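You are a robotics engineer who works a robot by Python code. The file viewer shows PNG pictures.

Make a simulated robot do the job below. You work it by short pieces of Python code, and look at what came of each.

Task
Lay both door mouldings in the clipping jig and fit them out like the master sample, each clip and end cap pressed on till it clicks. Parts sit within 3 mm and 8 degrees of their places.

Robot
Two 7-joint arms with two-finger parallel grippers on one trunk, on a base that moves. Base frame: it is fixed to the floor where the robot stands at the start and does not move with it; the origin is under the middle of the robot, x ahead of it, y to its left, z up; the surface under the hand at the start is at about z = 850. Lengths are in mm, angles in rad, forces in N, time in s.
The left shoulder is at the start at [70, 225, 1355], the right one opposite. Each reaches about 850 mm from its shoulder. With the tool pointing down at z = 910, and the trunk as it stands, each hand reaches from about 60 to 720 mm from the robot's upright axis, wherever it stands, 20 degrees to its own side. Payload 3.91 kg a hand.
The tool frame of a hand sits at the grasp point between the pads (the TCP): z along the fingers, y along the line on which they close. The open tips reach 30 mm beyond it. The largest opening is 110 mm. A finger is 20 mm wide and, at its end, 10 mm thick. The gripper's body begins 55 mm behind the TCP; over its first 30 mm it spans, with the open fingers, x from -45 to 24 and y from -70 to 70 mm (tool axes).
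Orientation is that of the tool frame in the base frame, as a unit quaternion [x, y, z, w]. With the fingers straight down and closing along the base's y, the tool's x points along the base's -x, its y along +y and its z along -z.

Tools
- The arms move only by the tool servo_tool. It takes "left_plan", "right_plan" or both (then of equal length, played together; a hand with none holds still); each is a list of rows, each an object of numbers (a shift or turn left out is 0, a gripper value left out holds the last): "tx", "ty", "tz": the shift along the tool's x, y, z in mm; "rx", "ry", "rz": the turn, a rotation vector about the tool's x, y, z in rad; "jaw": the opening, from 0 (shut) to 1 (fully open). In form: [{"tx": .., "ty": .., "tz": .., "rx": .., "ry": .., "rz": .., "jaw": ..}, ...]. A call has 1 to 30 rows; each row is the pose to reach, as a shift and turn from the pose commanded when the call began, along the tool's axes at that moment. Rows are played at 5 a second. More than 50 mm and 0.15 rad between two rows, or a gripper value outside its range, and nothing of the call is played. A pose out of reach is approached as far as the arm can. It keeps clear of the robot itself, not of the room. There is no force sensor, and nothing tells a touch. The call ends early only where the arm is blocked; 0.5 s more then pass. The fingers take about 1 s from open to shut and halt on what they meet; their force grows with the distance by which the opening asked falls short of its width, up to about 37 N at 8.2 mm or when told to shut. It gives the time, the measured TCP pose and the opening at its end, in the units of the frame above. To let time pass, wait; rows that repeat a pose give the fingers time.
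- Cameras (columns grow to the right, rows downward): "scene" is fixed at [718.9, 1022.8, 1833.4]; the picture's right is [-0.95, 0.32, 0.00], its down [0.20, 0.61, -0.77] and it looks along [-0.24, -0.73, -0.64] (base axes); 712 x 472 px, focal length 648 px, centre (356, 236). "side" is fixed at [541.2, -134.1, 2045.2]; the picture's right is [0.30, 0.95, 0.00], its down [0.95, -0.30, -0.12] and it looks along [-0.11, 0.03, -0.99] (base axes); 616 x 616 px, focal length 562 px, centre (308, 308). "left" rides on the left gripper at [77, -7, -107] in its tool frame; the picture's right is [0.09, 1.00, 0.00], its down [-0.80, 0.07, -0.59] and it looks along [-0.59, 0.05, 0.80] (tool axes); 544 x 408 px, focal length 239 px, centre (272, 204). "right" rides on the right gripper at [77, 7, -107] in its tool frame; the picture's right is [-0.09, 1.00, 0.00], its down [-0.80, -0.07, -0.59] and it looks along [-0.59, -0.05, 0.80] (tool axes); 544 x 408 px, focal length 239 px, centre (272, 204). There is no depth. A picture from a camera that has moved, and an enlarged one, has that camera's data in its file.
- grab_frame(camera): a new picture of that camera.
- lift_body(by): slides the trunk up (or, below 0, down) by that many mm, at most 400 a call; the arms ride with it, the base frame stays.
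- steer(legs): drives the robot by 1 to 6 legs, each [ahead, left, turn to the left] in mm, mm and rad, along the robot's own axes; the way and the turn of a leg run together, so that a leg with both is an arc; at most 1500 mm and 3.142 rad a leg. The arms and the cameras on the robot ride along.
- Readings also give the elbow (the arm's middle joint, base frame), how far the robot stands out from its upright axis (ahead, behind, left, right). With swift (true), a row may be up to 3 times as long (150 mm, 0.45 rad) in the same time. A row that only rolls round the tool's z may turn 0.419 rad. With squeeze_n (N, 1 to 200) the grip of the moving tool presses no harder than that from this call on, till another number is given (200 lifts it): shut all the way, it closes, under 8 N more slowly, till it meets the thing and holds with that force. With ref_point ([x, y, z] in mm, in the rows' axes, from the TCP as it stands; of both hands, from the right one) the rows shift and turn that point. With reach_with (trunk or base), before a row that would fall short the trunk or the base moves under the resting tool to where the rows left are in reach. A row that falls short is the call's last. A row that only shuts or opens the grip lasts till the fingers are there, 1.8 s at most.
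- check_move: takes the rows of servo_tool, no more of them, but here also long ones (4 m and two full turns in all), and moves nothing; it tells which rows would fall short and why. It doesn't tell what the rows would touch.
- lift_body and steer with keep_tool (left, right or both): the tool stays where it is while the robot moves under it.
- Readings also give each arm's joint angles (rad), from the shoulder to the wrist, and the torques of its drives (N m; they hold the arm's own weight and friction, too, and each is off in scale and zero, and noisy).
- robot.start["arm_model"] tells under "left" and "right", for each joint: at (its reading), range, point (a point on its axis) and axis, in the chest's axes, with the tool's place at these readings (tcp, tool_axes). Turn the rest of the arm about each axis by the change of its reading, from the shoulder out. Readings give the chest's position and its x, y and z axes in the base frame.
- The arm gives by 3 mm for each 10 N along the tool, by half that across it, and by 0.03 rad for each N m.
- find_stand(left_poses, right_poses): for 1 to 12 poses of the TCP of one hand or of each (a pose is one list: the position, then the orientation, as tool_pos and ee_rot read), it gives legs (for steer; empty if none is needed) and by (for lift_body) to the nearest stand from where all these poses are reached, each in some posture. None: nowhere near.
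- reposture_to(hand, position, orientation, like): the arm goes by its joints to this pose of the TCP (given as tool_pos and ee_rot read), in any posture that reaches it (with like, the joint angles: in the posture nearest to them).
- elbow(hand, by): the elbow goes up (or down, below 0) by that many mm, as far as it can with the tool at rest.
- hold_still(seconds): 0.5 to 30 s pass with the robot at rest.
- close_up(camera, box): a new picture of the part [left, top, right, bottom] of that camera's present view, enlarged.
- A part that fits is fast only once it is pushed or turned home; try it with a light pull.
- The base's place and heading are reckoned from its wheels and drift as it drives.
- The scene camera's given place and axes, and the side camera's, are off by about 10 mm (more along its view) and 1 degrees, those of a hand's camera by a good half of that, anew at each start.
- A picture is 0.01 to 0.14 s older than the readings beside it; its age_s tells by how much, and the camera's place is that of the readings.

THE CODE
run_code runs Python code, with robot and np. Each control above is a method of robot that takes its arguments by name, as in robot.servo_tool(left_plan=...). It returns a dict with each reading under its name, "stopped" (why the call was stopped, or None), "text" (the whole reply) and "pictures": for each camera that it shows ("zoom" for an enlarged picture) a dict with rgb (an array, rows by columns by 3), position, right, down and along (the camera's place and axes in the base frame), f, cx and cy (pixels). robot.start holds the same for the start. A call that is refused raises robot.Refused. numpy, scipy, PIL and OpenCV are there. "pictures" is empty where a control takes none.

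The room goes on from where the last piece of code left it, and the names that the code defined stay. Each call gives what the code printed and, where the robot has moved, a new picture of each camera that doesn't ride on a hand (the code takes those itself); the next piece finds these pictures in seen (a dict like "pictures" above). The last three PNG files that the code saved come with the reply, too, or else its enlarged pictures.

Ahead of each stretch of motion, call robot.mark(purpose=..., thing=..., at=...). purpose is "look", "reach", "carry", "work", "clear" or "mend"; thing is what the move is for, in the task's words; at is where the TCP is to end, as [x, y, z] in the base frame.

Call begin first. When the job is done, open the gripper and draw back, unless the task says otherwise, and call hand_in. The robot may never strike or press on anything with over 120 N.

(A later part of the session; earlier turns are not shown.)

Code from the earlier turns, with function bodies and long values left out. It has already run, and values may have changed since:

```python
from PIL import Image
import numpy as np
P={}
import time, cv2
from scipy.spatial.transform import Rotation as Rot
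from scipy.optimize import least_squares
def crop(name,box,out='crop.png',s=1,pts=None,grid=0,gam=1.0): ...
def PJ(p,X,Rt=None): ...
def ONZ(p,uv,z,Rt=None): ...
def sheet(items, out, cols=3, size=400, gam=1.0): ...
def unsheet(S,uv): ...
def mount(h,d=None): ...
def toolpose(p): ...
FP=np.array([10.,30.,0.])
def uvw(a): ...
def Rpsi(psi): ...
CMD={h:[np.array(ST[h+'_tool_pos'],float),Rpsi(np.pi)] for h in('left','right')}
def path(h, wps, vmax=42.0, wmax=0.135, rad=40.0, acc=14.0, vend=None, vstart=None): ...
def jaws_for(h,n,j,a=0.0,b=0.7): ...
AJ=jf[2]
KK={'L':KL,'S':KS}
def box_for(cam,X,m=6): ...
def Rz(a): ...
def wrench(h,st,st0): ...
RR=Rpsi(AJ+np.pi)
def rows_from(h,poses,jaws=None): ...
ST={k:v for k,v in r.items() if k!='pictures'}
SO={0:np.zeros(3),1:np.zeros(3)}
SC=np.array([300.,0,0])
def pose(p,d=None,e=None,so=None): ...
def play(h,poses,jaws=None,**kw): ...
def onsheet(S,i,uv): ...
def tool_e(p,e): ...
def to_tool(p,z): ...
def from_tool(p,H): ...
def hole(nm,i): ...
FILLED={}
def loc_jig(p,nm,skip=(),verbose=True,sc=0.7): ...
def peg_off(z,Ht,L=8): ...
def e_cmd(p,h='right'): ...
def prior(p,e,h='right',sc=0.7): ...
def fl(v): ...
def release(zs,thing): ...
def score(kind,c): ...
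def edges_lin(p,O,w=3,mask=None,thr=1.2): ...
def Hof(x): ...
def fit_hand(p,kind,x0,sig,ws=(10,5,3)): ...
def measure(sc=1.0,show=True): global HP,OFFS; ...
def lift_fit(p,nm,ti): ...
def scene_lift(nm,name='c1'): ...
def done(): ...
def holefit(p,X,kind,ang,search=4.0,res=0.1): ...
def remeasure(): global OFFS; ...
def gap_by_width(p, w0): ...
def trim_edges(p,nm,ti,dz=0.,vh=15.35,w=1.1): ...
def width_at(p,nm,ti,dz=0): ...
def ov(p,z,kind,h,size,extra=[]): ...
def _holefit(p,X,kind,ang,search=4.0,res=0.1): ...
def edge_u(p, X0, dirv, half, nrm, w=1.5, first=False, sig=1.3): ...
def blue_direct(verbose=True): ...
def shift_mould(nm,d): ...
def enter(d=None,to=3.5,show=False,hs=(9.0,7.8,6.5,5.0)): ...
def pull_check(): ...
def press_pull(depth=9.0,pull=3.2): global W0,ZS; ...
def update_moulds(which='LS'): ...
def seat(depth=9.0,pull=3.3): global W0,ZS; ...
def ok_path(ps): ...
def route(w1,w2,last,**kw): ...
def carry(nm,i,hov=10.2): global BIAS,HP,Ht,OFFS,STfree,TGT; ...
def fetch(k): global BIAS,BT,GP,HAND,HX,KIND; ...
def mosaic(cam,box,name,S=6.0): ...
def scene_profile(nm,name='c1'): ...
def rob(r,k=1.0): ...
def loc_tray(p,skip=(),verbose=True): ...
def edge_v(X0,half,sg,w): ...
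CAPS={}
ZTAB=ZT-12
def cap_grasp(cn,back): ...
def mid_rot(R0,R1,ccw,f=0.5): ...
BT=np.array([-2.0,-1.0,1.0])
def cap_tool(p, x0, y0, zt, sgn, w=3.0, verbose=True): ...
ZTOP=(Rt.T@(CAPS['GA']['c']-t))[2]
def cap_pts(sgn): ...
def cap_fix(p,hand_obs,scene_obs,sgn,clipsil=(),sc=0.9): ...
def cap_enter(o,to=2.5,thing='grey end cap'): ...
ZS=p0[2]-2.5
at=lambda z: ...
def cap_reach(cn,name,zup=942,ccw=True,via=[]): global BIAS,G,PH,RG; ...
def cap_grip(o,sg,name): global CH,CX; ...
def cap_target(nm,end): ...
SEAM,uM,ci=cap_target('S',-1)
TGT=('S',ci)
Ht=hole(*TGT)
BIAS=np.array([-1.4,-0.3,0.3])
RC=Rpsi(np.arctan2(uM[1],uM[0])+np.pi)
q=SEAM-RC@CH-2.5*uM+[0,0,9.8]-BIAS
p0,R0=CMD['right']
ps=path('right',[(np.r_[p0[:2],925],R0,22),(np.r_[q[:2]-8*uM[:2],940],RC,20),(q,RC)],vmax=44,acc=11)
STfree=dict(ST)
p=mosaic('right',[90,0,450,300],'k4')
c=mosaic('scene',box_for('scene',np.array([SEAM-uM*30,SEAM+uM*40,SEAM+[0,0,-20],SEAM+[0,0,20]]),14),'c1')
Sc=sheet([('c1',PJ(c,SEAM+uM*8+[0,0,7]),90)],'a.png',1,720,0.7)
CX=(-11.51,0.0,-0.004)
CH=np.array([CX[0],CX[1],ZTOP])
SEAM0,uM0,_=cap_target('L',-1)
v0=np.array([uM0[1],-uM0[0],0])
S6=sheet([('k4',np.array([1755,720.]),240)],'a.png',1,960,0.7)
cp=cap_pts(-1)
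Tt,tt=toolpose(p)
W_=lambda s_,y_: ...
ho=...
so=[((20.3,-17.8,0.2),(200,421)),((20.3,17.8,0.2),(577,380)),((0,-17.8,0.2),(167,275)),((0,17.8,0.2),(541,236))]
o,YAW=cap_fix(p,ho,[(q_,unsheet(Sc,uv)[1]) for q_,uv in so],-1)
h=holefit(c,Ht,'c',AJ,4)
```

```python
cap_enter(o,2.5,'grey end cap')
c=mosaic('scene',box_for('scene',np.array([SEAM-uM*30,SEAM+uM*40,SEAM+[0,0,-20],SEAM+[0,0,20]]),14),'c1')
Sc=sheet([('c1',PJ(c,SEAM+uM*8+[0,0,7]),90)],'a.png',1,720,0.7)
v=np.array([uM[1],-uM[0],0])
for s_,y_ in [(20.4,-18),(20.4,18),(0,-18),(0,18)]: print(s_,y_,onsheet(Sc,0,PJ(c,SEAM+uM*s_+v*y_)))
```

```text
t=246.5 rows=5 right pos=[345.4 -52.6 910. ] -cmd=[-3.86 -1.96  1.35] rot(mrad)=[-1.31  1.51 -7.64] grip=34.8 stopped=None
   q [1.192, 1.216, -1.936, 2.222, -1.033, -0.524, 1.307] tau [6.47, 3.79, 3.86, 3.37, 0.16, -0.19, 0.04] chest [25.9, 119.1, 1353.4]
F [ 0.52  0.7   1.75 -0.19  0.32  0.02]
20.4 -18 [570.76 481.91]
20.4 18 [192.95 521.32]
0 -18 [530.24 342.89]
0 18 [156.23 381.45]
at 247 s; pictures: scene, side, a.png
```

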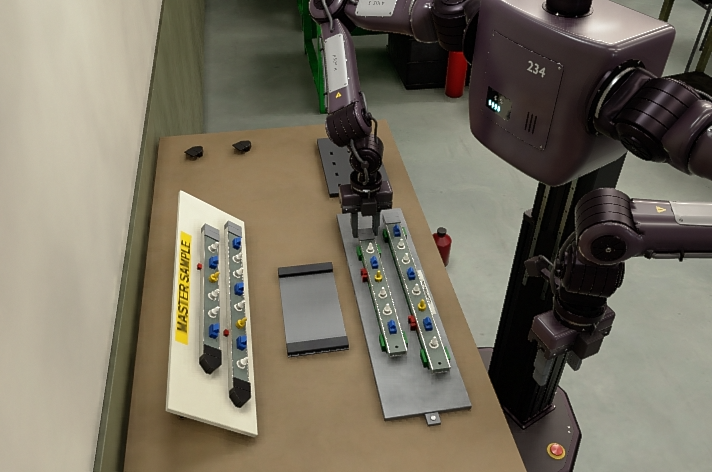

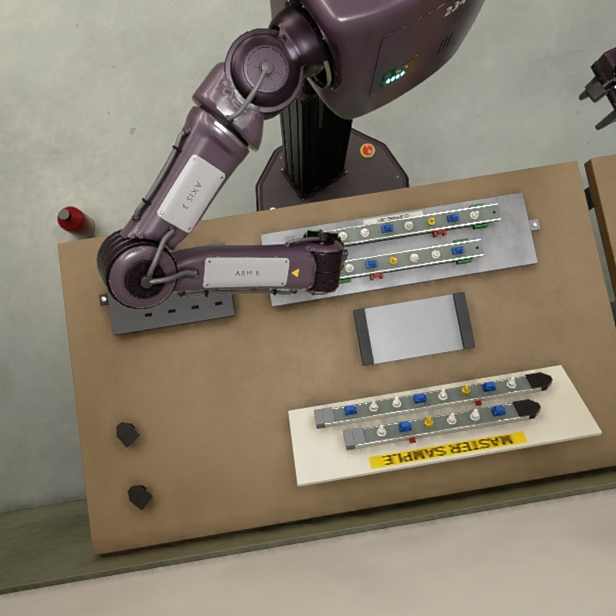

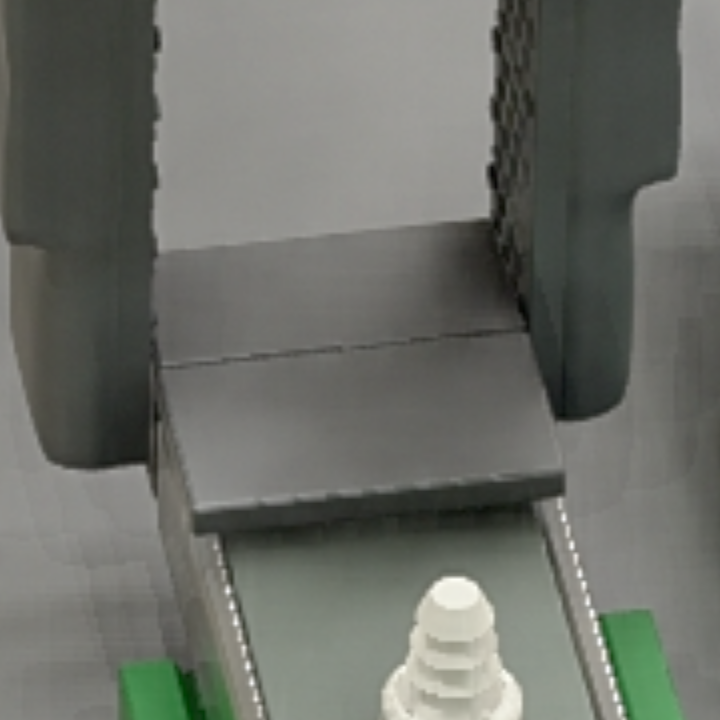

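```python
def cap_press(gap,name,pull=2.6,depth=9.0):
    global ZS,at
    p0,R0=CMD['right'];ZS=p0[2]-gap;at=lambda z:(np.r_[p0[:2],ZS+z],R0)
    robot.mark(purpose='work',thing=name,at=fl(at(0)[0]))
    r=play('right',[at(-1),at(-5.5),at(-depth),at(-depth),at(-3),at(1.2),at(pull)]);print('F',wrench('right',ST,STfree)[0])
    scene_lift(TGT[0]);scene_profile(TGT[0])
cap_press(1.4,'grey end cap')
c=mosaic('scene',box_for('scene',np.array([SEAM-uM*30,SEAM+uM*40,SEAM+[0,0,-20],SEAM+[0,0,20]]),14),'c2')
Sc=sheet([('c2',PJ(c,SEAM+uM*8+[0,0,7]),90)],'a.png',1,720,0.7)
```

```text
t=248.1 rows=7 right pos=[346.9 -52.8 909.2] -cmd=[-2.36 -2.16 -0.65] rot(mrad)=[-11.09   3.63  -7.64] grip=34.8 stopped=None
   q [1.187, 1.206, -1.927, 2.217, -1.052, -0.524, 1.321] tau [7.83, 3.95, 4.17, 3.89, -0.15, -0.46, 0.12] chest [25.0, 119.8, 1353.5]
F [ 1.03  0.48 -3.04  0.32  0.38  0.09]
scene: holes rose [(7, 0.1)]
scene: seated clips rose [(3, 0.9, 42), (4, 1.59, 47), (5, 1.18, 60), (6, 0.29, 59)]
at 248 s; pictures: scene, side, a.png
```

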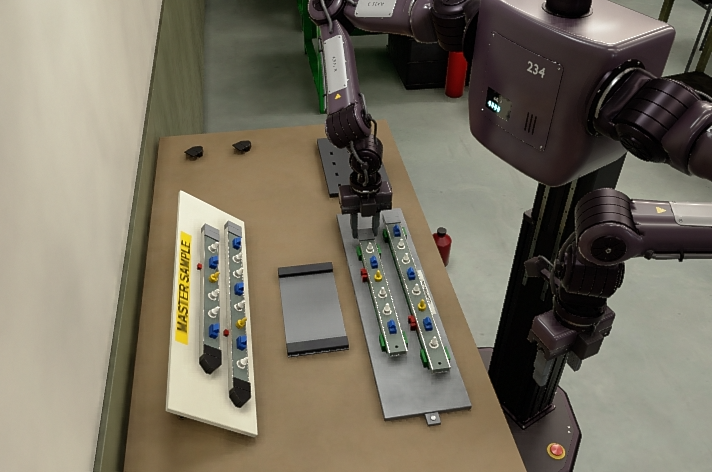

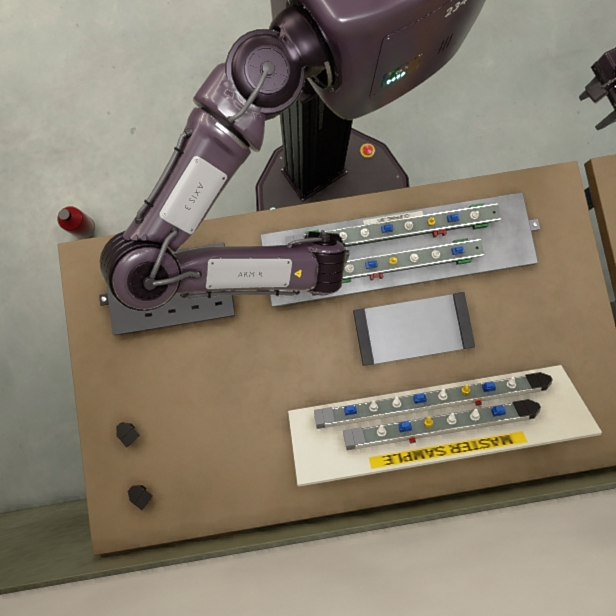

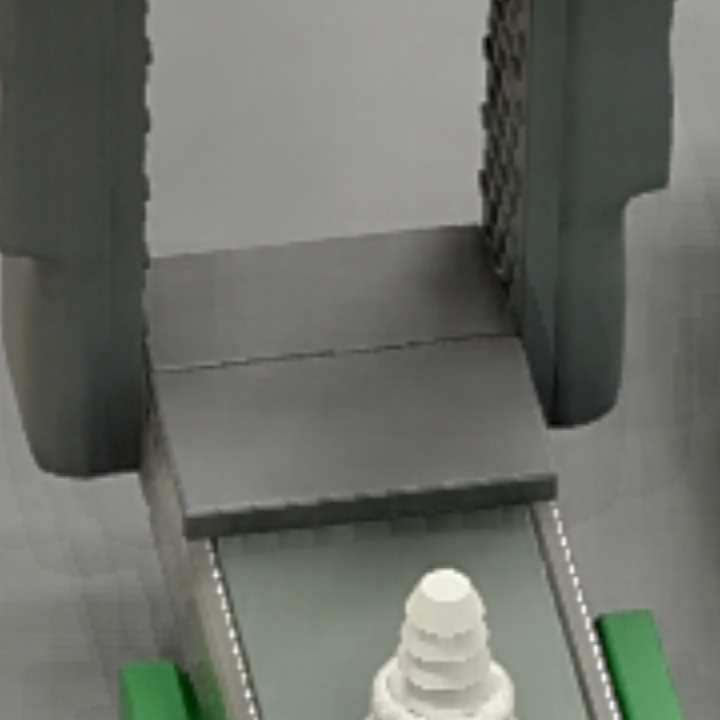

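```python
def capposes(cn,nm):
    g,Rg=cap_grasp(cn,11.5);S_,u_,_=cap_target(nm,1);t=S_+11.5*u_+[0,0,17.8];return g,Rg,t
B0=np.array([25.3,116.4]);H0=0.271
def rel1(st,p,R):
    # st: new stand in the world (x,y,heading,dz) -> the equivalent pose for the present stand
    M=Rz(H0-st[2]);return M@(np.array(p,float)-[st[0],st[1],st[3]])+np.r_[B0,0],M@R
def test(st,seq):
    t=robot.check_move(right_plan=rows_from('right',[rel1(st,p,R) for p,R in seq]))['text'];return t[:420]
def seq_for(cn,nm,start):
    g,Rg,t=capposes(cn,nm);ps=CAPS[cn]['a']+2*np.pi;a0=np.radians(262);Rm=Rpsi((a0+ps)/2)
    m0=np.r_[(start[:2]+g[:2])/2,950];m1=np.r_[(t[:2]+g[:2])/2+[40,0],965]
    return [(m0,Rm),(g+[0,0,40],Rg),(g,Rg),(g+[0,0,40],Rg),(m1,Rm),(t+[0,0,55],RR),(t-[0,0,9],RR)]
here=(25.3,116.4,0.271,0)
for cn in('BA','BB'):
    for nm in 'LS':
        g,Rg,t=capposes(cn,nm);print(cn,nm,g,t,test(here,seq_for(cn,nm,CMD['right'][0])))
```

```text
BA L [ 535.99 -531.09  883.73] [336.64 370.34 908.52] every row is in reach
BA S [ 535.99 -531.09  883.73] [398.75 310.11 908.51] every row is in reach
BB L [ 666.24 -541.39  883.73] [336.64 370.34 908.52] right hand would fall short: row 2, 3, 4, 5 (row 2: joint 3, 4 at its end (1 is at the shoulder); short by 80.0 mm and 0.314 rad; another posture of the arm reaches the last pose; with reach_with the robot looks for a place from which the rows are in reach)
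BB S [ 666.24 -541.39  883.73] [398.75 310.11 908.51] right hand would fall short: row 2, 3, 4, 5 (row 2: joint 3, 4 at its end (1 is at the shoulder); short by 80.0 mm and 0.314 rad; another posture of the arm reaches the last pose; with reach_with the robot looks for a place from which the rows are in reach)
at 248 s; pictures: scene, side
```

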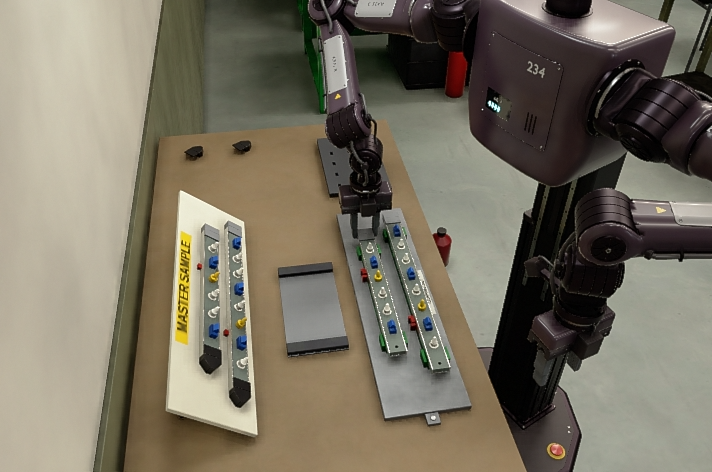

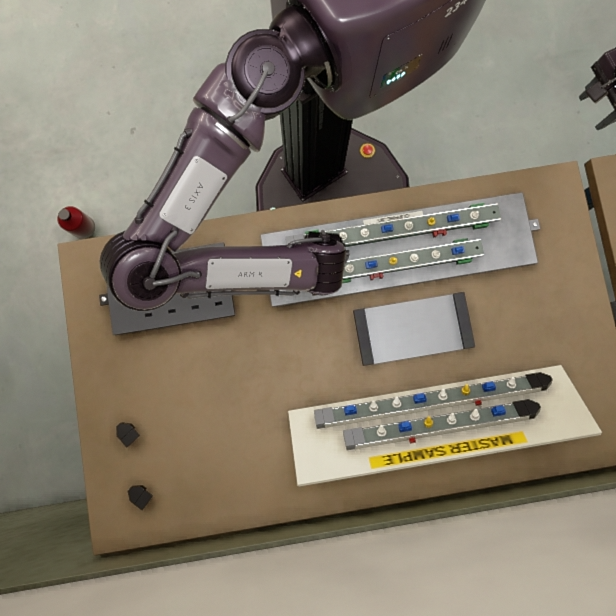

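```python
import itertools
t0=time.time();out=[]
start=CMD['right'][0]
def okst(st,cn,nm,mar=0):
    sq=seq_for(cn,nm,start);return 'every row' in test(st,sq)
for th in(0.271,0.4,0.55,0.7):
    for x in(25,60):
        row=''
        for y in(60,30,0,-30,-60,-90):
            row+=' %s%s'%('S' if okst((x,y,th,0),'BB','S') else '.','L' if okst((x,y,th,0),'BA','L') else '.')
        print(th,x,row,round(time.time()-t0))
```

```text
0.271 25  .. .. .. .. .. .. 26
0.271 60  .. .. .. .. .. .. 52
0.4 25  .. .. .. .. .. .. 76
0.4 60  .. S. .. .. .. .. 100
0.55 25  .L .L .. S. .. .. 117
0.55 60  .L SL S. S. .. .. 133
0.7 25  .L .L .L SL S. S. 141
0.7 60  .L .L SL SL S. S. 153
at 248 s; pictures: scene, side
```

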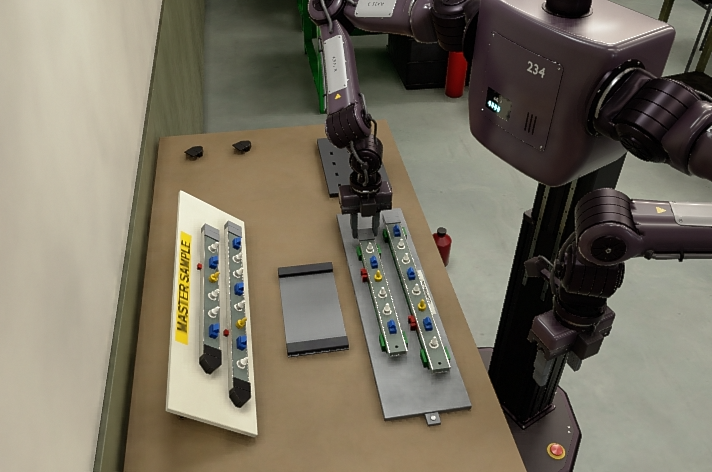

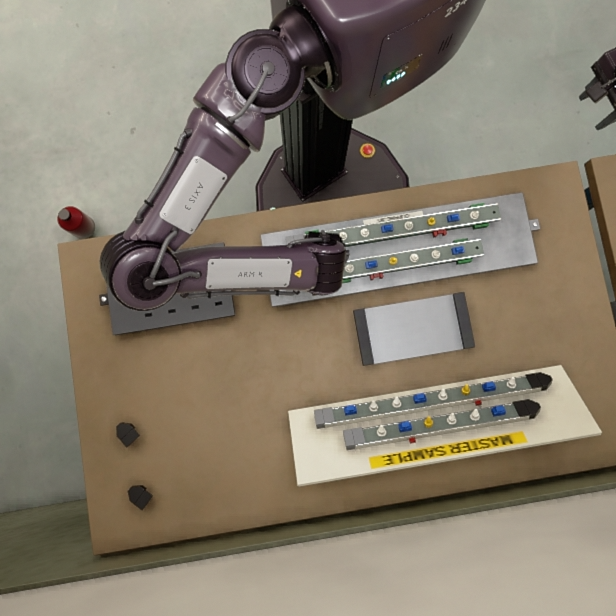

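```python
start=np.array([400,-50,960.])
for th in(0.8,0.9):
    for x in(15,35):
        row=''
        for y in(-10,-35,-60,-85,-110):
            row+=' %s%s'%('S' if okst((x,y,th,0),'BB','S') else '.','L' if okst((x,y,th,0),'BA','L') else '.')
        print(th,x,row)
s=dict(P['side0'],cam='side')
for uv in[(60,244),(577,162),(93,554)]: print('table corner',ONZ(s,np.array(uv,float),ZTAB))
for uv in[(257,190),(275,155),(368,128),(408,172)]: print('base rim',ONZ(s,np.array(uv,float),150))
print('bottle',ONZ(s,np.array([84,228.]),0))
sm=mosaic('side',[230,90,440,230],'m2',S=4.0);crop(sm,[0,0,900,600],'a.png',1.3,gam=0.55)
```

```text
0.8 15  .L SL SL S. S.
0.8 35  SL SL SL S. S.
0.9 15  .L .L SL SL S.
0.9 35  .L .L SL SL S.
table corner [ 111.64 -562.75  850.63]
table corner [274.12 574.97 850.63]
table corner [ 757.12 -659.92  850.63]
base rim [-120.27 -110.77  150.  ]
base rim [-222.84  -13.78  150.  ]
base rim [-219.52  328.75  150.  ]
base rim [-24.57 412.2  150.  ]
bottle [-225.29 -766.68    0.  ]
at 248 s; pictures: scene, side, a.png
```

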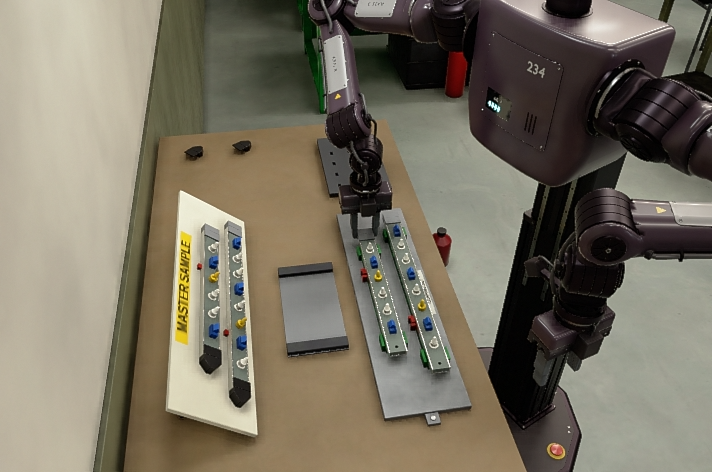

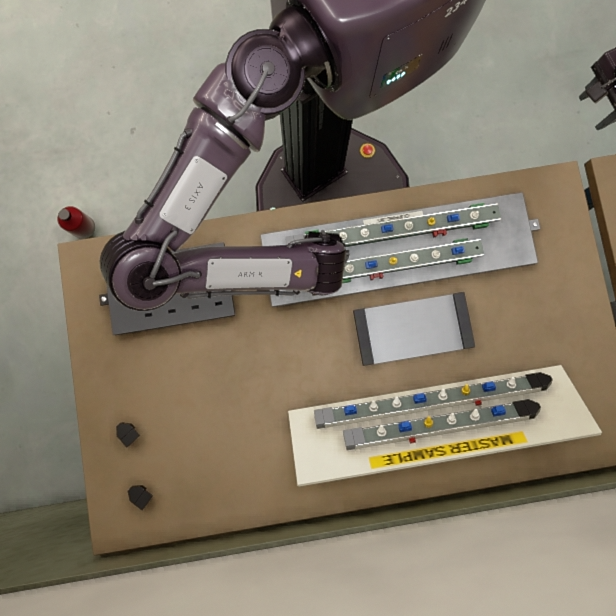

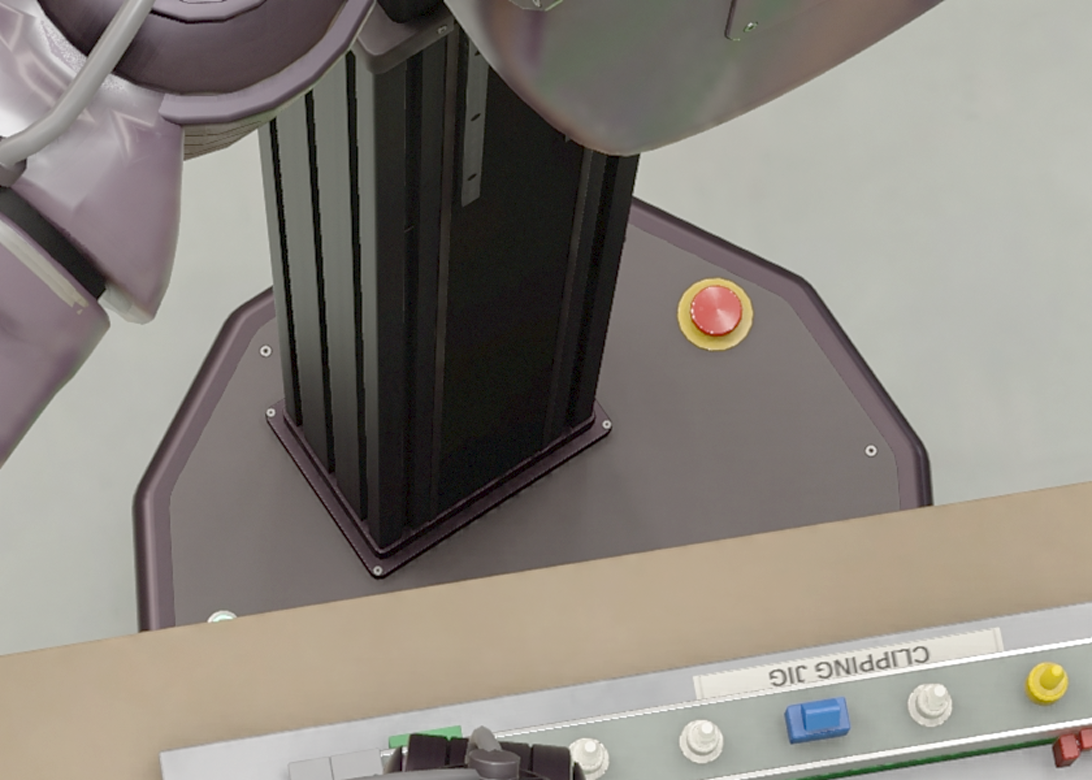

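```python
print(SC, SO[1].tolist())
print(okst((10,-55,0.85,0),'BB','S'),okst((10,-55,0.85,0),'BA','L'),okst((0,-55,0.85,0),'BB','S'),okst((0,-65,0.83,0),'BA','L'))
```

```text
[300.   0.   0.] [-0.07468853471485305, 1.397467265546435, 0.006267455053778092]
True True True True
at 248 s; pictures: scene, side
```

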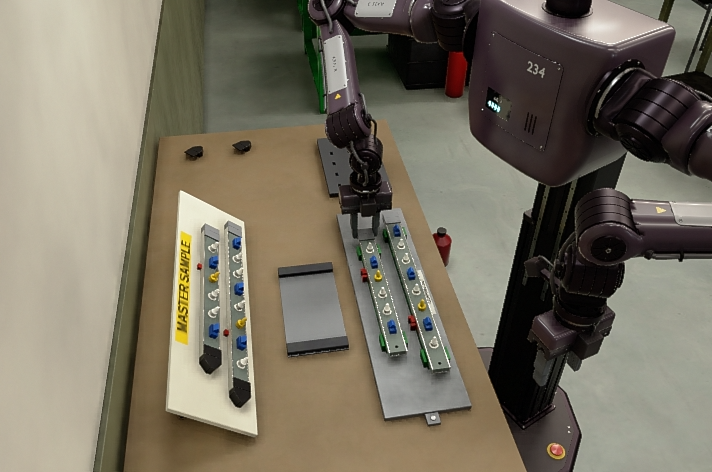

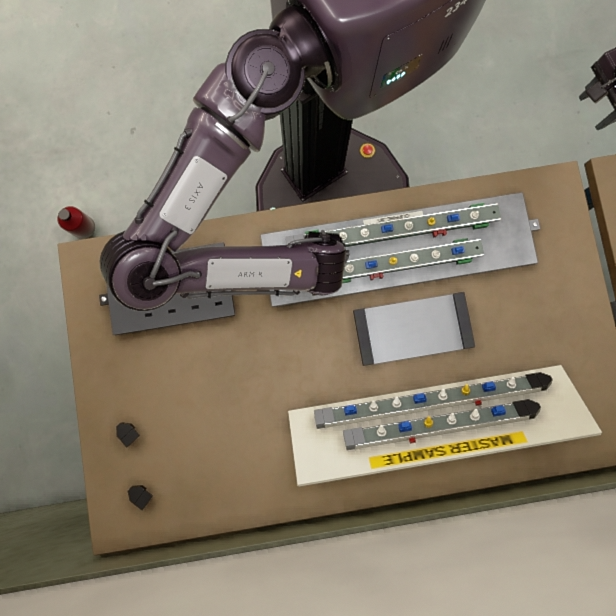

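```python
r=release(ZS+0.6,'grey end cap');FILLED[TGT]=np.zeros(6)
p0,R0=CMD['right'];q=np.r_[p0[:2]+[0,-4],962]
robot.mark(purpose='clear',thing='grey end cap',at=fl(q))
ps=path('right',[(q,R0)],vmax=40,acc=14);r=play('right',ps)
pa=mosaic('right',[0,0,544,300],'l0',S=3.0)
scene_lift('S');scene_profile('S')
od_a=np.array(ST['robot x, y, heading']);ST_a=dict(ST);CMD_a=[CMD['right'][0].copy(),CMD['right'][1].copy()]
goal=np.array([5,-57,0.85]);dth=goal[2]-od_a[2];d=(Rz(-od_a[2])@np.r_[goal[:2]-od_a[:2],0])[:2]
V=np.array([[np.sin(dth),-(1-np.cos(dth))],[1-np.cos(dth),np.sin(dth)]])/dth;leg=np.r_[np.linalg.solve(V,d),dth]
rel_=Rz(-od_a[2])@(q-np.r_[od_a[:2],0]);print(leg,'hand ends at',Rz(goal[2])@rel_+np.r_[goal[:2],0])
crop(pa,[0,0,1700,900],'a.png',0.8,gam=0.7)
```

```text
t=249.0 rows=2 right pos=[347.  -53.8 909.5] -cmd=[-2.26 -3.16  1.65] rot(mrad)=[-4.13  1.71 -7.64] grip=49.7 stopped=None
   q [1.183, 1.215, -1.929, 2.217, -1.037, -0.525, 1.306] tau [6.82, 3.68, 3.91, 3.63, 0.21, -0.06, 0.03] chest [25.7, 118.5, 1353.6]
t=250.2 rows=4 right pos=[347.  -58.  963.3] -cmd=[-2.26 -3.36  1.3 ] rot(mrad)=[-4.13  1.71 -7.64] grip=49.7 stopped=None
   q [1.279, 1.306, -1.843, 2.358, -1.216, -0.44, 1.408] tau [6.88, 2.25, 4.21, 3.27, 0.07, -0.09, 0.1] chest [25.9, 118.7, 1353.5]
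scene: holes rose [(7, 0.04)]
scene: seated clips rose [(1, 1.23, 31), (2, 0.44, 40), (3, 0.43, 59), (4, 1.04, 57), (5, 0.83, 64), (6, 0.19, 62)]
[-110.74 -138.03    0.58] hand ends at [369.62 -22.08 962.  ]
at 250 s; pictures: scene, side, a.png
```

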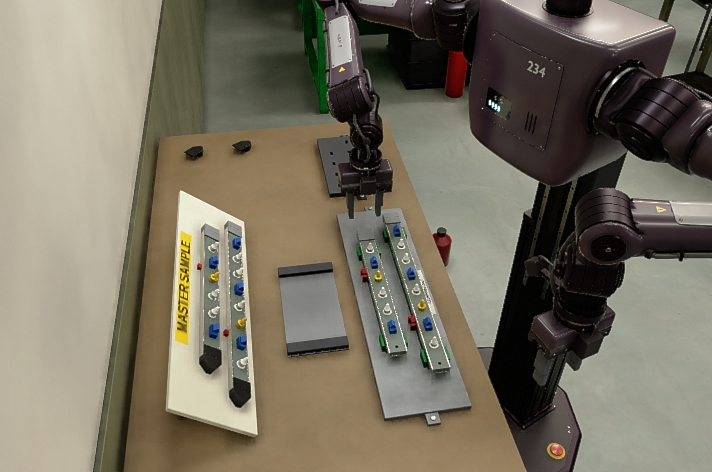

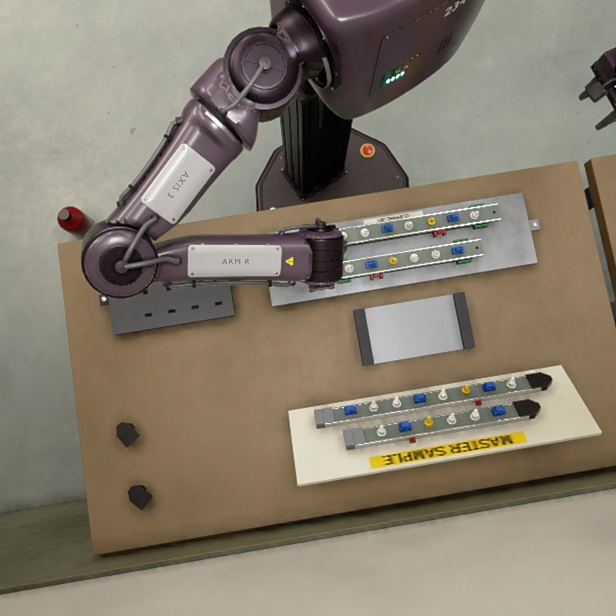

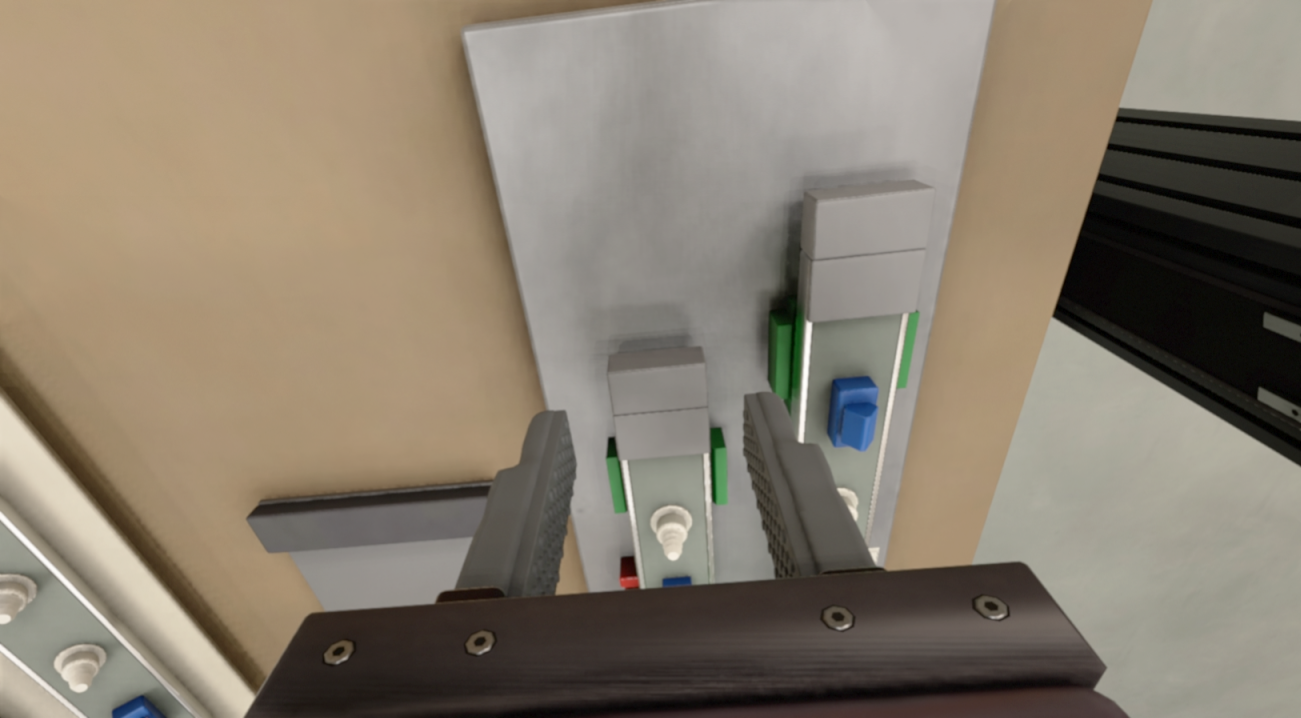

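```python
robot.mark(purpose='reach',thing='black end cap',at=[370,-22,962])
r=robot.steer(legs=[[float(x) for x in leg]]);ST={k:v for k,v in r.items() if k!='pictures'}
od_b=np.array(ST['robot x, y, heading']);print(od_b,ST['stopped'],ST['right_tool_pos'],ST['left_tool_pos'],ST['right_joint angles'])
STAND=2;SO[2]=SO[1].copy()
pb=mosaic('right',[0,0,544,300],'l1',S=3.0);crop(pb,[0,0,1700,900],'a.png',0.8,gam=0.7)
```

```text
[  5.2  -57.     0.84] None [369.8, -31.1, 963.3] [-34.7, 398.7, 1071.8] [1.279, 1.304, -1.845, 2.358, -1.216, -0.442, 1.408]
at 253 s; pictures: scene, side, a.png
```

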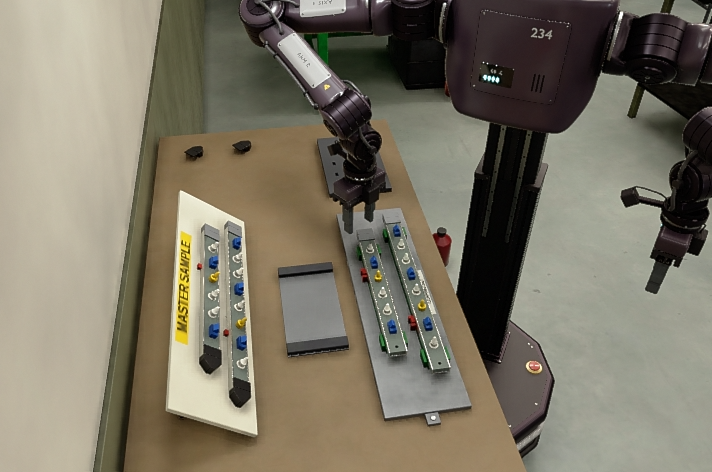

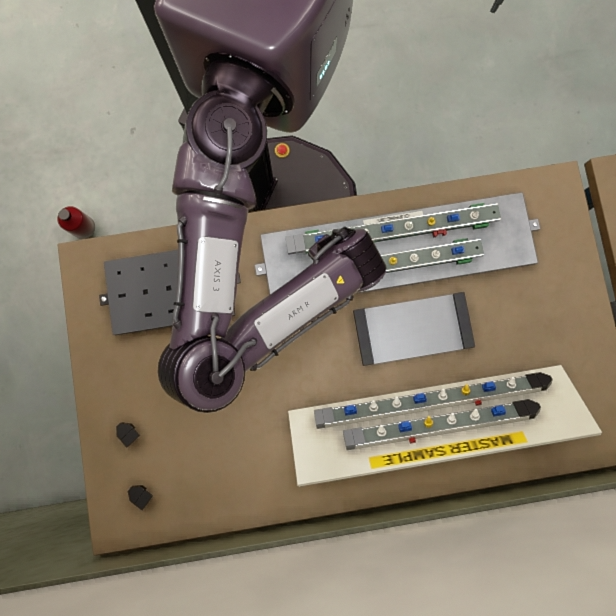

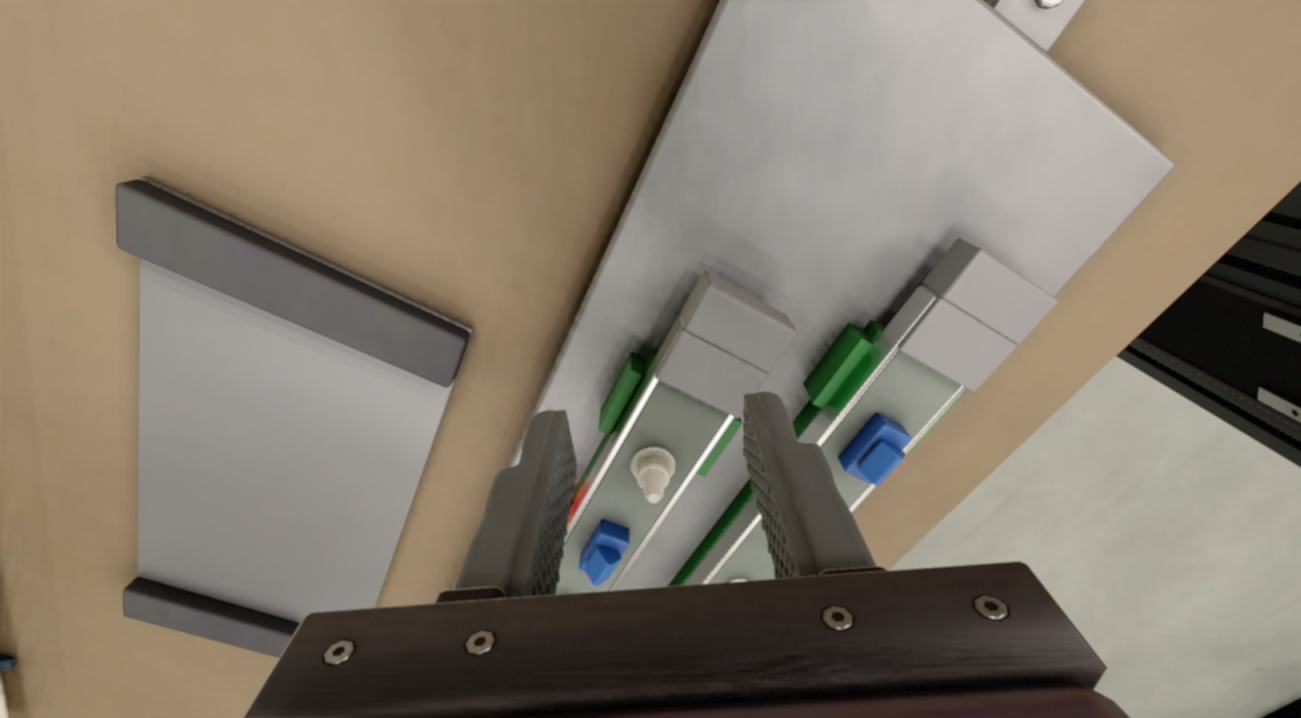

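```python
A_=np.array([(818,198),(934,187),(813,260),(926,249),(808,320),(917,310),(610,371),(704,363),(614,414),(707,407),(620,459),(250,518),(270,552)],float)/0.8
B_=np.array([(981,250),(1056,301),(940,298),(1017,345),(901,349),(974,391),(713,285),(795,330),(683,330),(769,373),(656,375),(117,187),(118,246)],float)/0.8
BIAS=np.array([-1.5,0,0.8]);pa['e']=np.zeros(6)
_c=CMD['right'];CMD['right']=CMD_a
# pose of the first picture from the two seated caps
Wc=[]
for nm in 'LS':
    S_,u_,_=cap_target(nm,-1);v_=np.array([u_[1],-u_[0],0]);S_[2]=890.6
    Wc+=[S_+u_*s_+v_*y_ for s_ in(-16.9,0,20.3) for y_ in(17.8,-17.8)]
Wc=np.array(Wc[:11])
s=least_squares(lambda e:np.r_[((PJ(pa,Wc,pose(pa,e=e))-A_[:11])/1.3).ravel(),prior(pa,e,sc=1.0)],np.zeros(6),x_scale=[1,1,1,.003,.003,.003]);pa['e']=s.x
Ra,ta=pose(pa);Rta,tta=toolpose(pa);print('res',np.round(s.fun[:22],1),'true-cmd before',tta-CMD_a[0],Rot.from_matrix(Rta@CMD_a[1].T).as_rotvec()*1000)
def moved(x):
    M=Rz(x[2]);return M,np.r_[x[:2],0]+tta-M@tta
def f(x):
    M,t_=moved(x);X=np.array([ONZ(pa,uv,890.6 if i<11 else x[3]) for i,uv in enumerate(A_)])
    return ((PJ(pb,X,(M@Ra,M@ta+t_))-B_)/1.5).ravel()
s=least_squares(f,[23,27,0.57,866],loss='soft_l1',x_scale=[1,1,.003,1]);print(s.x,np.round(s.fun,1),'odometry turn',od_b[2]-od_a[2])
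M,t_=moved(s.x);CMD['right']=[M@CMD_a[0]+t_,M@CMD_a[1]];print(CMD['right'][0])
Rb,tb=M@Ra,M@ta+t_
def g_(so):
    R_,t2=pose(pb,e=np.zeros(6),so=so);return np.r_[(t2-tb)[:2],100*Rot.from_matrix(R_@Rb.T).as_rotvec()[2]]
print('SO from this picture',least_squares(g_,SO[1]).x,'e before',pa['e'])
```

```text
res [-2.   1.8  2.8  0.3 -1.2 -1.5  0.1 -1.8 -0.6  0.8 -2.4  0.8 -2.3  1.1  3.5  0.1 -0.2 -0.1  2.  -1.4  0.5  0.1] true-cmd before [-1.71  0.05  0.79] [-2.95  1.06  0.12]
[ 22.72  31.12   0.58 861.68] [ 1.6 -1.3 -0.  -0.9  0.8  0.4 -1.2  0.8 -1.3 -1.   0.2  0.7 -0.1 -0.6  0.7  1.1  0.8 -1.  -1.4  0.8 -0.7  1.5  1.5 -0.3 -1.7  0.5] odometry turn 0.571
[371.72 -22.57 962.  ]
SO from this picture [-0.58  5.84  0.02] e before [ 0.66  1.6  -0.16  0.   -0.    0.  ]
at 253 s; pictures: none, as the robot has not moved
```

```python
so=SO[1];bw=SC+Rz(so[2])@(np.r_[od_a[:2],0]-SC)+[so[0],so[1],0];bw2=M@bw+t_;th2=od_a[2]+so[2]+s.x[2]-od_b[2]
SO[2]=np.r_[(bw2-SC-Rz(th2)@(np.r_[od_b[:2],0]-SC))[:2],th2];print(SO[2].tolist(),bw2)
SHO=bw2[:2]+(Rz(od_b[2]+th2)@[70,-225,0])[:2];print('shoulder',SHO)
def cap_reach2(cn,name,wps):
    global G,RG,BIAS,PH
    G,RG=cap_grasp(cn,11.5);BIAS=BT.copy();hv=G-BT+[0,0,26]
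    ps=path('right',wps(hv,RG)+[(hv,RG)],vmax=46,acc=12);print(len(ps))
    robot.mark(purpose='reach',thing=name,at=fl(G-BT))
    r=play('right',ps,jaws_for('right',len(ps),54.,0.1,0.6))
    PH=mosaic('right',[90,0,450,300],'k1')
    Tt,tt=toolpose(PH);x0=Tt.T@(CAPS[cn]['c']-tt);print('expected by readings',x0)
    Mt=mount('right');pts=[PJ(PH,np.array([11.5+s,y,ZTOP+26]),Mt) for s in(-11,0,20.5) for y in(-18,18)]
    c=np.mean(pts,0);crop(PH,[c[0]-380,c[1]-330,c[0]+380,c[1]+330],'a.png',1,pts=pts,gam=0.5)
BT=np.array([-1.7,-0.5,0.8])
cap_reach2('BA','black end cap',lambda hv,R:[(np.r_[hv[:2],948],R,30)])
```

```text
[0.4080491401848576, 3.477669255195103, 0.017841382909136727] [  6.67 -58.77  -0.  ]
shoulder [ 222.65 -152.99]
17
t=257.2 rows=17 right pos=[ 523.9 -544.3  911.9] -cmd=[-13.79 -13.71   2.97] rot(mrad)=[ -1.95  -0.45 -22.4 ] grip=53.7 stopped=None
   q [1.052, 1.974, -2.325, 1.26, -0.37, 0.483, -1.63] tau [-5.59, 9.94, 1.37, -3.47, 0.16, -0.13, 0.04] chest [4.3, -57.3, 1354.4]
expected by readings [15.46 -4.03 44.72]
at 257 s; pictures: scene, side, a.png
```

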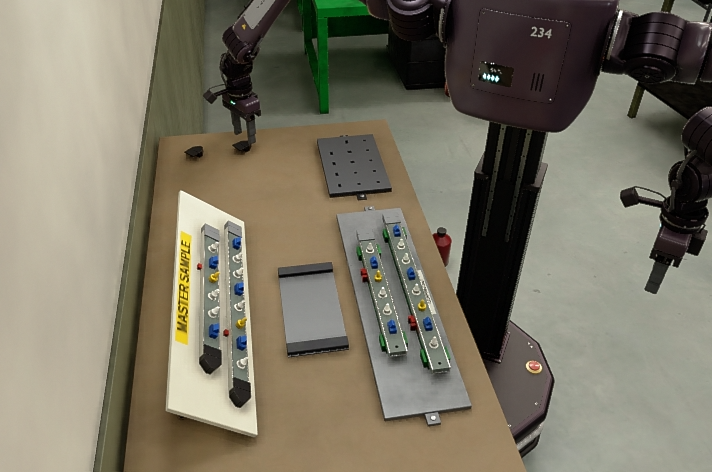

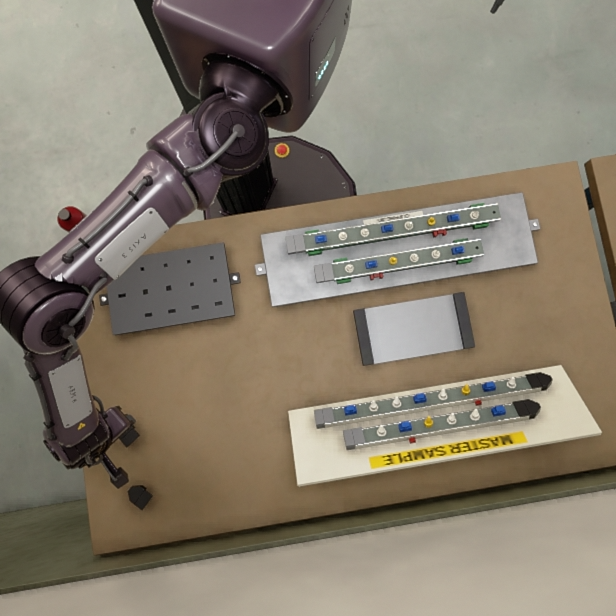

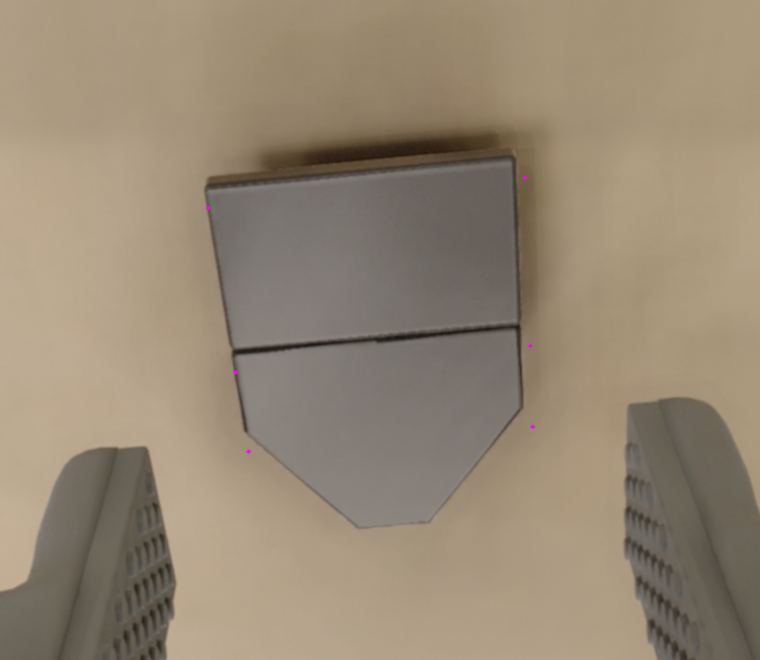

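```python
print(FP if len(str(FP))<900 else list(FP))
for z_ in(ZTOP+26,ZTOP+28): cap_tool(PH,13.5,-0.8,z_,1,w=4.0)
c=mosaic('scene',box_for('scene',np.array([G+[0,0,-35],G+[40,40,40],G-[40,40,-40]]),8),'c1')
Sc=sheet([('c1',PJ(c,G+[0,0,-5]),110)],'b.png',1,880,0.6)
im=np.array(Image.open('b.png'));Rc=CMD['right'][1];tc=CMD['right'][0]+BT
for x_ in(-10,10):
    for y_ in(-26.85,26.85,-36.85,36.85):
        q=onsheet(Sc,0,PJ(c,tc+Rc@[x_,y_,30.1]));cv2.circle(im,(int(q[0]*16),int(q[1]*16)),30,(255,0,255),-1,cv2.LINE_AA,4)
u_,v_=uvw(CAPS['BA']['a'])
for s_ in(-11,0,20.5):
    for y_ in(-18,18):
        q=onsheet(Sc,0,PJ(c,CAPS['BA']['c']+s_*u_+y_*v_));cv2.circle(im,(int(q[0]*16),int(q[1]*16)),30,(0,255,0),-1,cv2.LINE_AA,4)
Image.fromarray(im).save('b.png')
```

```text
[ 9.78 30.13  0.77]
cap in tool: seam x 14.07 y -0.82 yaw -3.3 mrad width 34.84 lip 19.06 (z top 43.79)
cap in tool: seam x 13.17 y -0.89 yaw -3.3 mrad width 35.26 lip 19.30 (z top 45.79)
at 257 s; pictures: b.png
```

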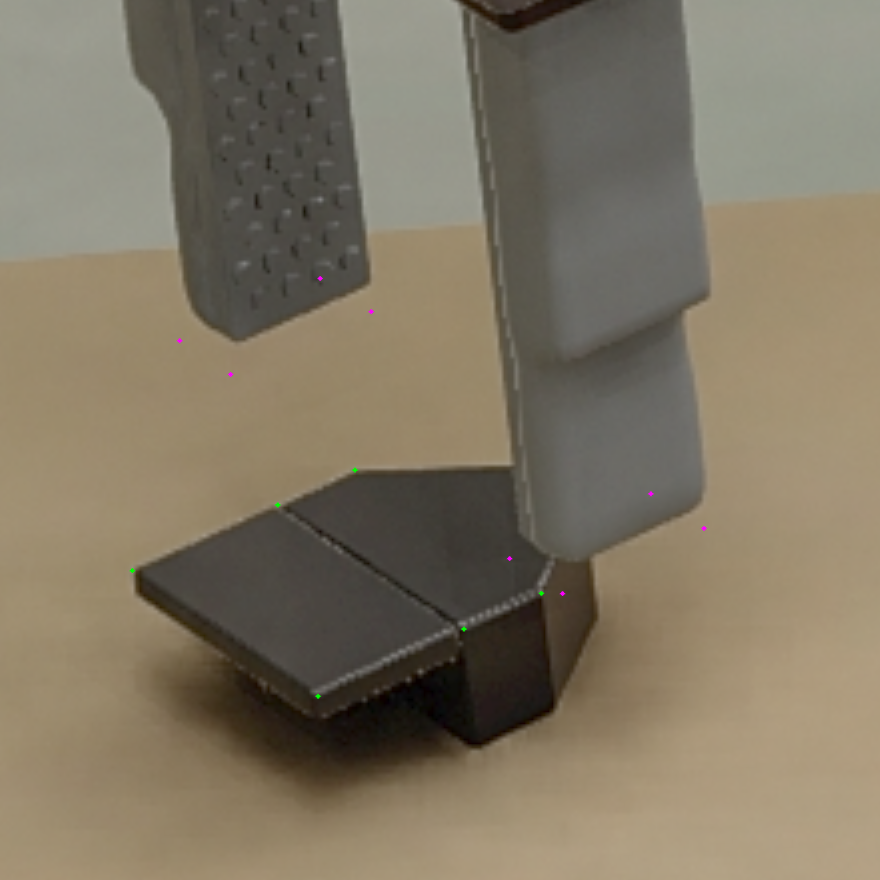

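```python
Mt=mount('right');uv0=PJ(PH,np.array([14.07,-0.82,ZTOP+26]),Mt);C_=CAPS['BA']['c']
fo=[((9.78,-26.85,29.9),(238,343)),((-9.78,-26.85,29.9),(371,284))]
for q_,uv in fo: print(onsheet(Sc,0,PJ(c,tc+Rc@q_)),onsheet(Sc,0,PJ(c,tc+Rc@(np.array(q_)*[1,-1,1]))))
def hoverfit(PH,uv0,C_,fo,Sc,c):
    def f(e):
        Tt,tt=tool_e(PH,e)
        return np.concatenate([(PJ(PH,C_,pose(PH,e=e))-uv0)/1.5]+[(PJ(c,tt+Tt@q_)-unsheet(Sc,uv)[1])/0.8 for q_,uv in fo]+[e[:3]/4,e[3:]/0.003,Rot.from_matrix(Tt@CMD['right'][1].T).as_rotvec()/0.006])
    s=least_squares(f,np.zeros(6),x_scale=[1,1,1,.003,.003,.003]);PH['e']=s.x;Tt,tt=toolpose(PH)
    print('res',np.round(s.fun[:2+2*len(fo)],1),'true-cmd',tt-CMD['right'][0],Rot.from_matrix(Tt@CMD['right'][1].T).as_rotvec()*1000,'seam in tool',Tt.T@(C_-tt));return Tt.T@(C_-tt)
if abs(onsheet(Sc,0,PJ(c,tc+Rc@fo[0][0]))[0]-238)>60: fo=[((a,-b,z_),uv) for (a,b,z_),uv in fo]
xs=hoverfit(PH,uv0,C_,fo,Sc,c)
```

```text
[510.52 555.95] [231.53 371.74]
[648.7  492.56] [369.07 310.43]
res [-0.1  0.4 -0.4  0.1  1.1 -0.5] true-cmd [-2.83 -1.88  3.44] [-2.55 -1.11 -3.81] seam in tool [13.12 -0.92 45.71]
at 257 s; pictures: none, as the robot has not moved
```

```python
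def cap_grip2(xs,name):
    global CX,CH
    p0,R0=CMD['right'];d=R0@np.array([xs[0]-10.8,xs[1],0]);q=p0+d-[0,0,xs[2]-17.6]
    robot.mark(purpose='reach',thing=name,at=fl(q))
    ps=path('right',[(p0+d-[0,0,12],R0,6),(q,R0)],vmax=16,acc=9)
    r=play('right',ps+[ps[-1]],[None]*len(ps)+[0])
    p=mosaic('right',[90,0,450,300],'k2');CX=cap_tool(p,10.8,0,17.6,1);CH=np.array([CX[0],CX[1],17.6])
    Mt=mount('right');pts=[PJ(p,np.array([CX[0]+s,CX[1]+y,17.6]),Mt) for s in(-11,0,20.5) for y in(-18,18)]
    c=np.mean(pts,0);crop(p,[c[0]-380,c[1]-330,c[0]+380,c[1]+330],'a.png',1,pts=pts,gam=0.5)
cap_grip2(xs,'black end cap')
c=mosaic('scene',box_for('scene',np.array([G+[0,0,-35],G+[40,40,40],G-[40,40,-40]]),8),'c1')
Sc=sheet([('c1',PJ(c,G+[0,0,-5]),110)],'b.png',1,880,0.6)
```

```text
t=259.5 rows=5 right pos=[ 525.6 -541.6  884.4] -cmd=[-13.77 -12.86   3.59] rot(mrad)=[ -3.3    5.39 -24.36] grip=34.5 stopped=None
   q [1.164, 1.892, -2.506, 1.19, -0.283, 0.492, -1.564] tau [-4.96, 7.57, 0.65, -3.6, 0.16, -0.14, 0.07] chest [4.5, -57.3, 1354.4]
cap in tool: seam x 10.99 y 0.23 yaw -3.3 mrad width 35.94 lip 19.04 (z top 17.60)
at 260 s; pictures: scene, side, a.png, b.png
```

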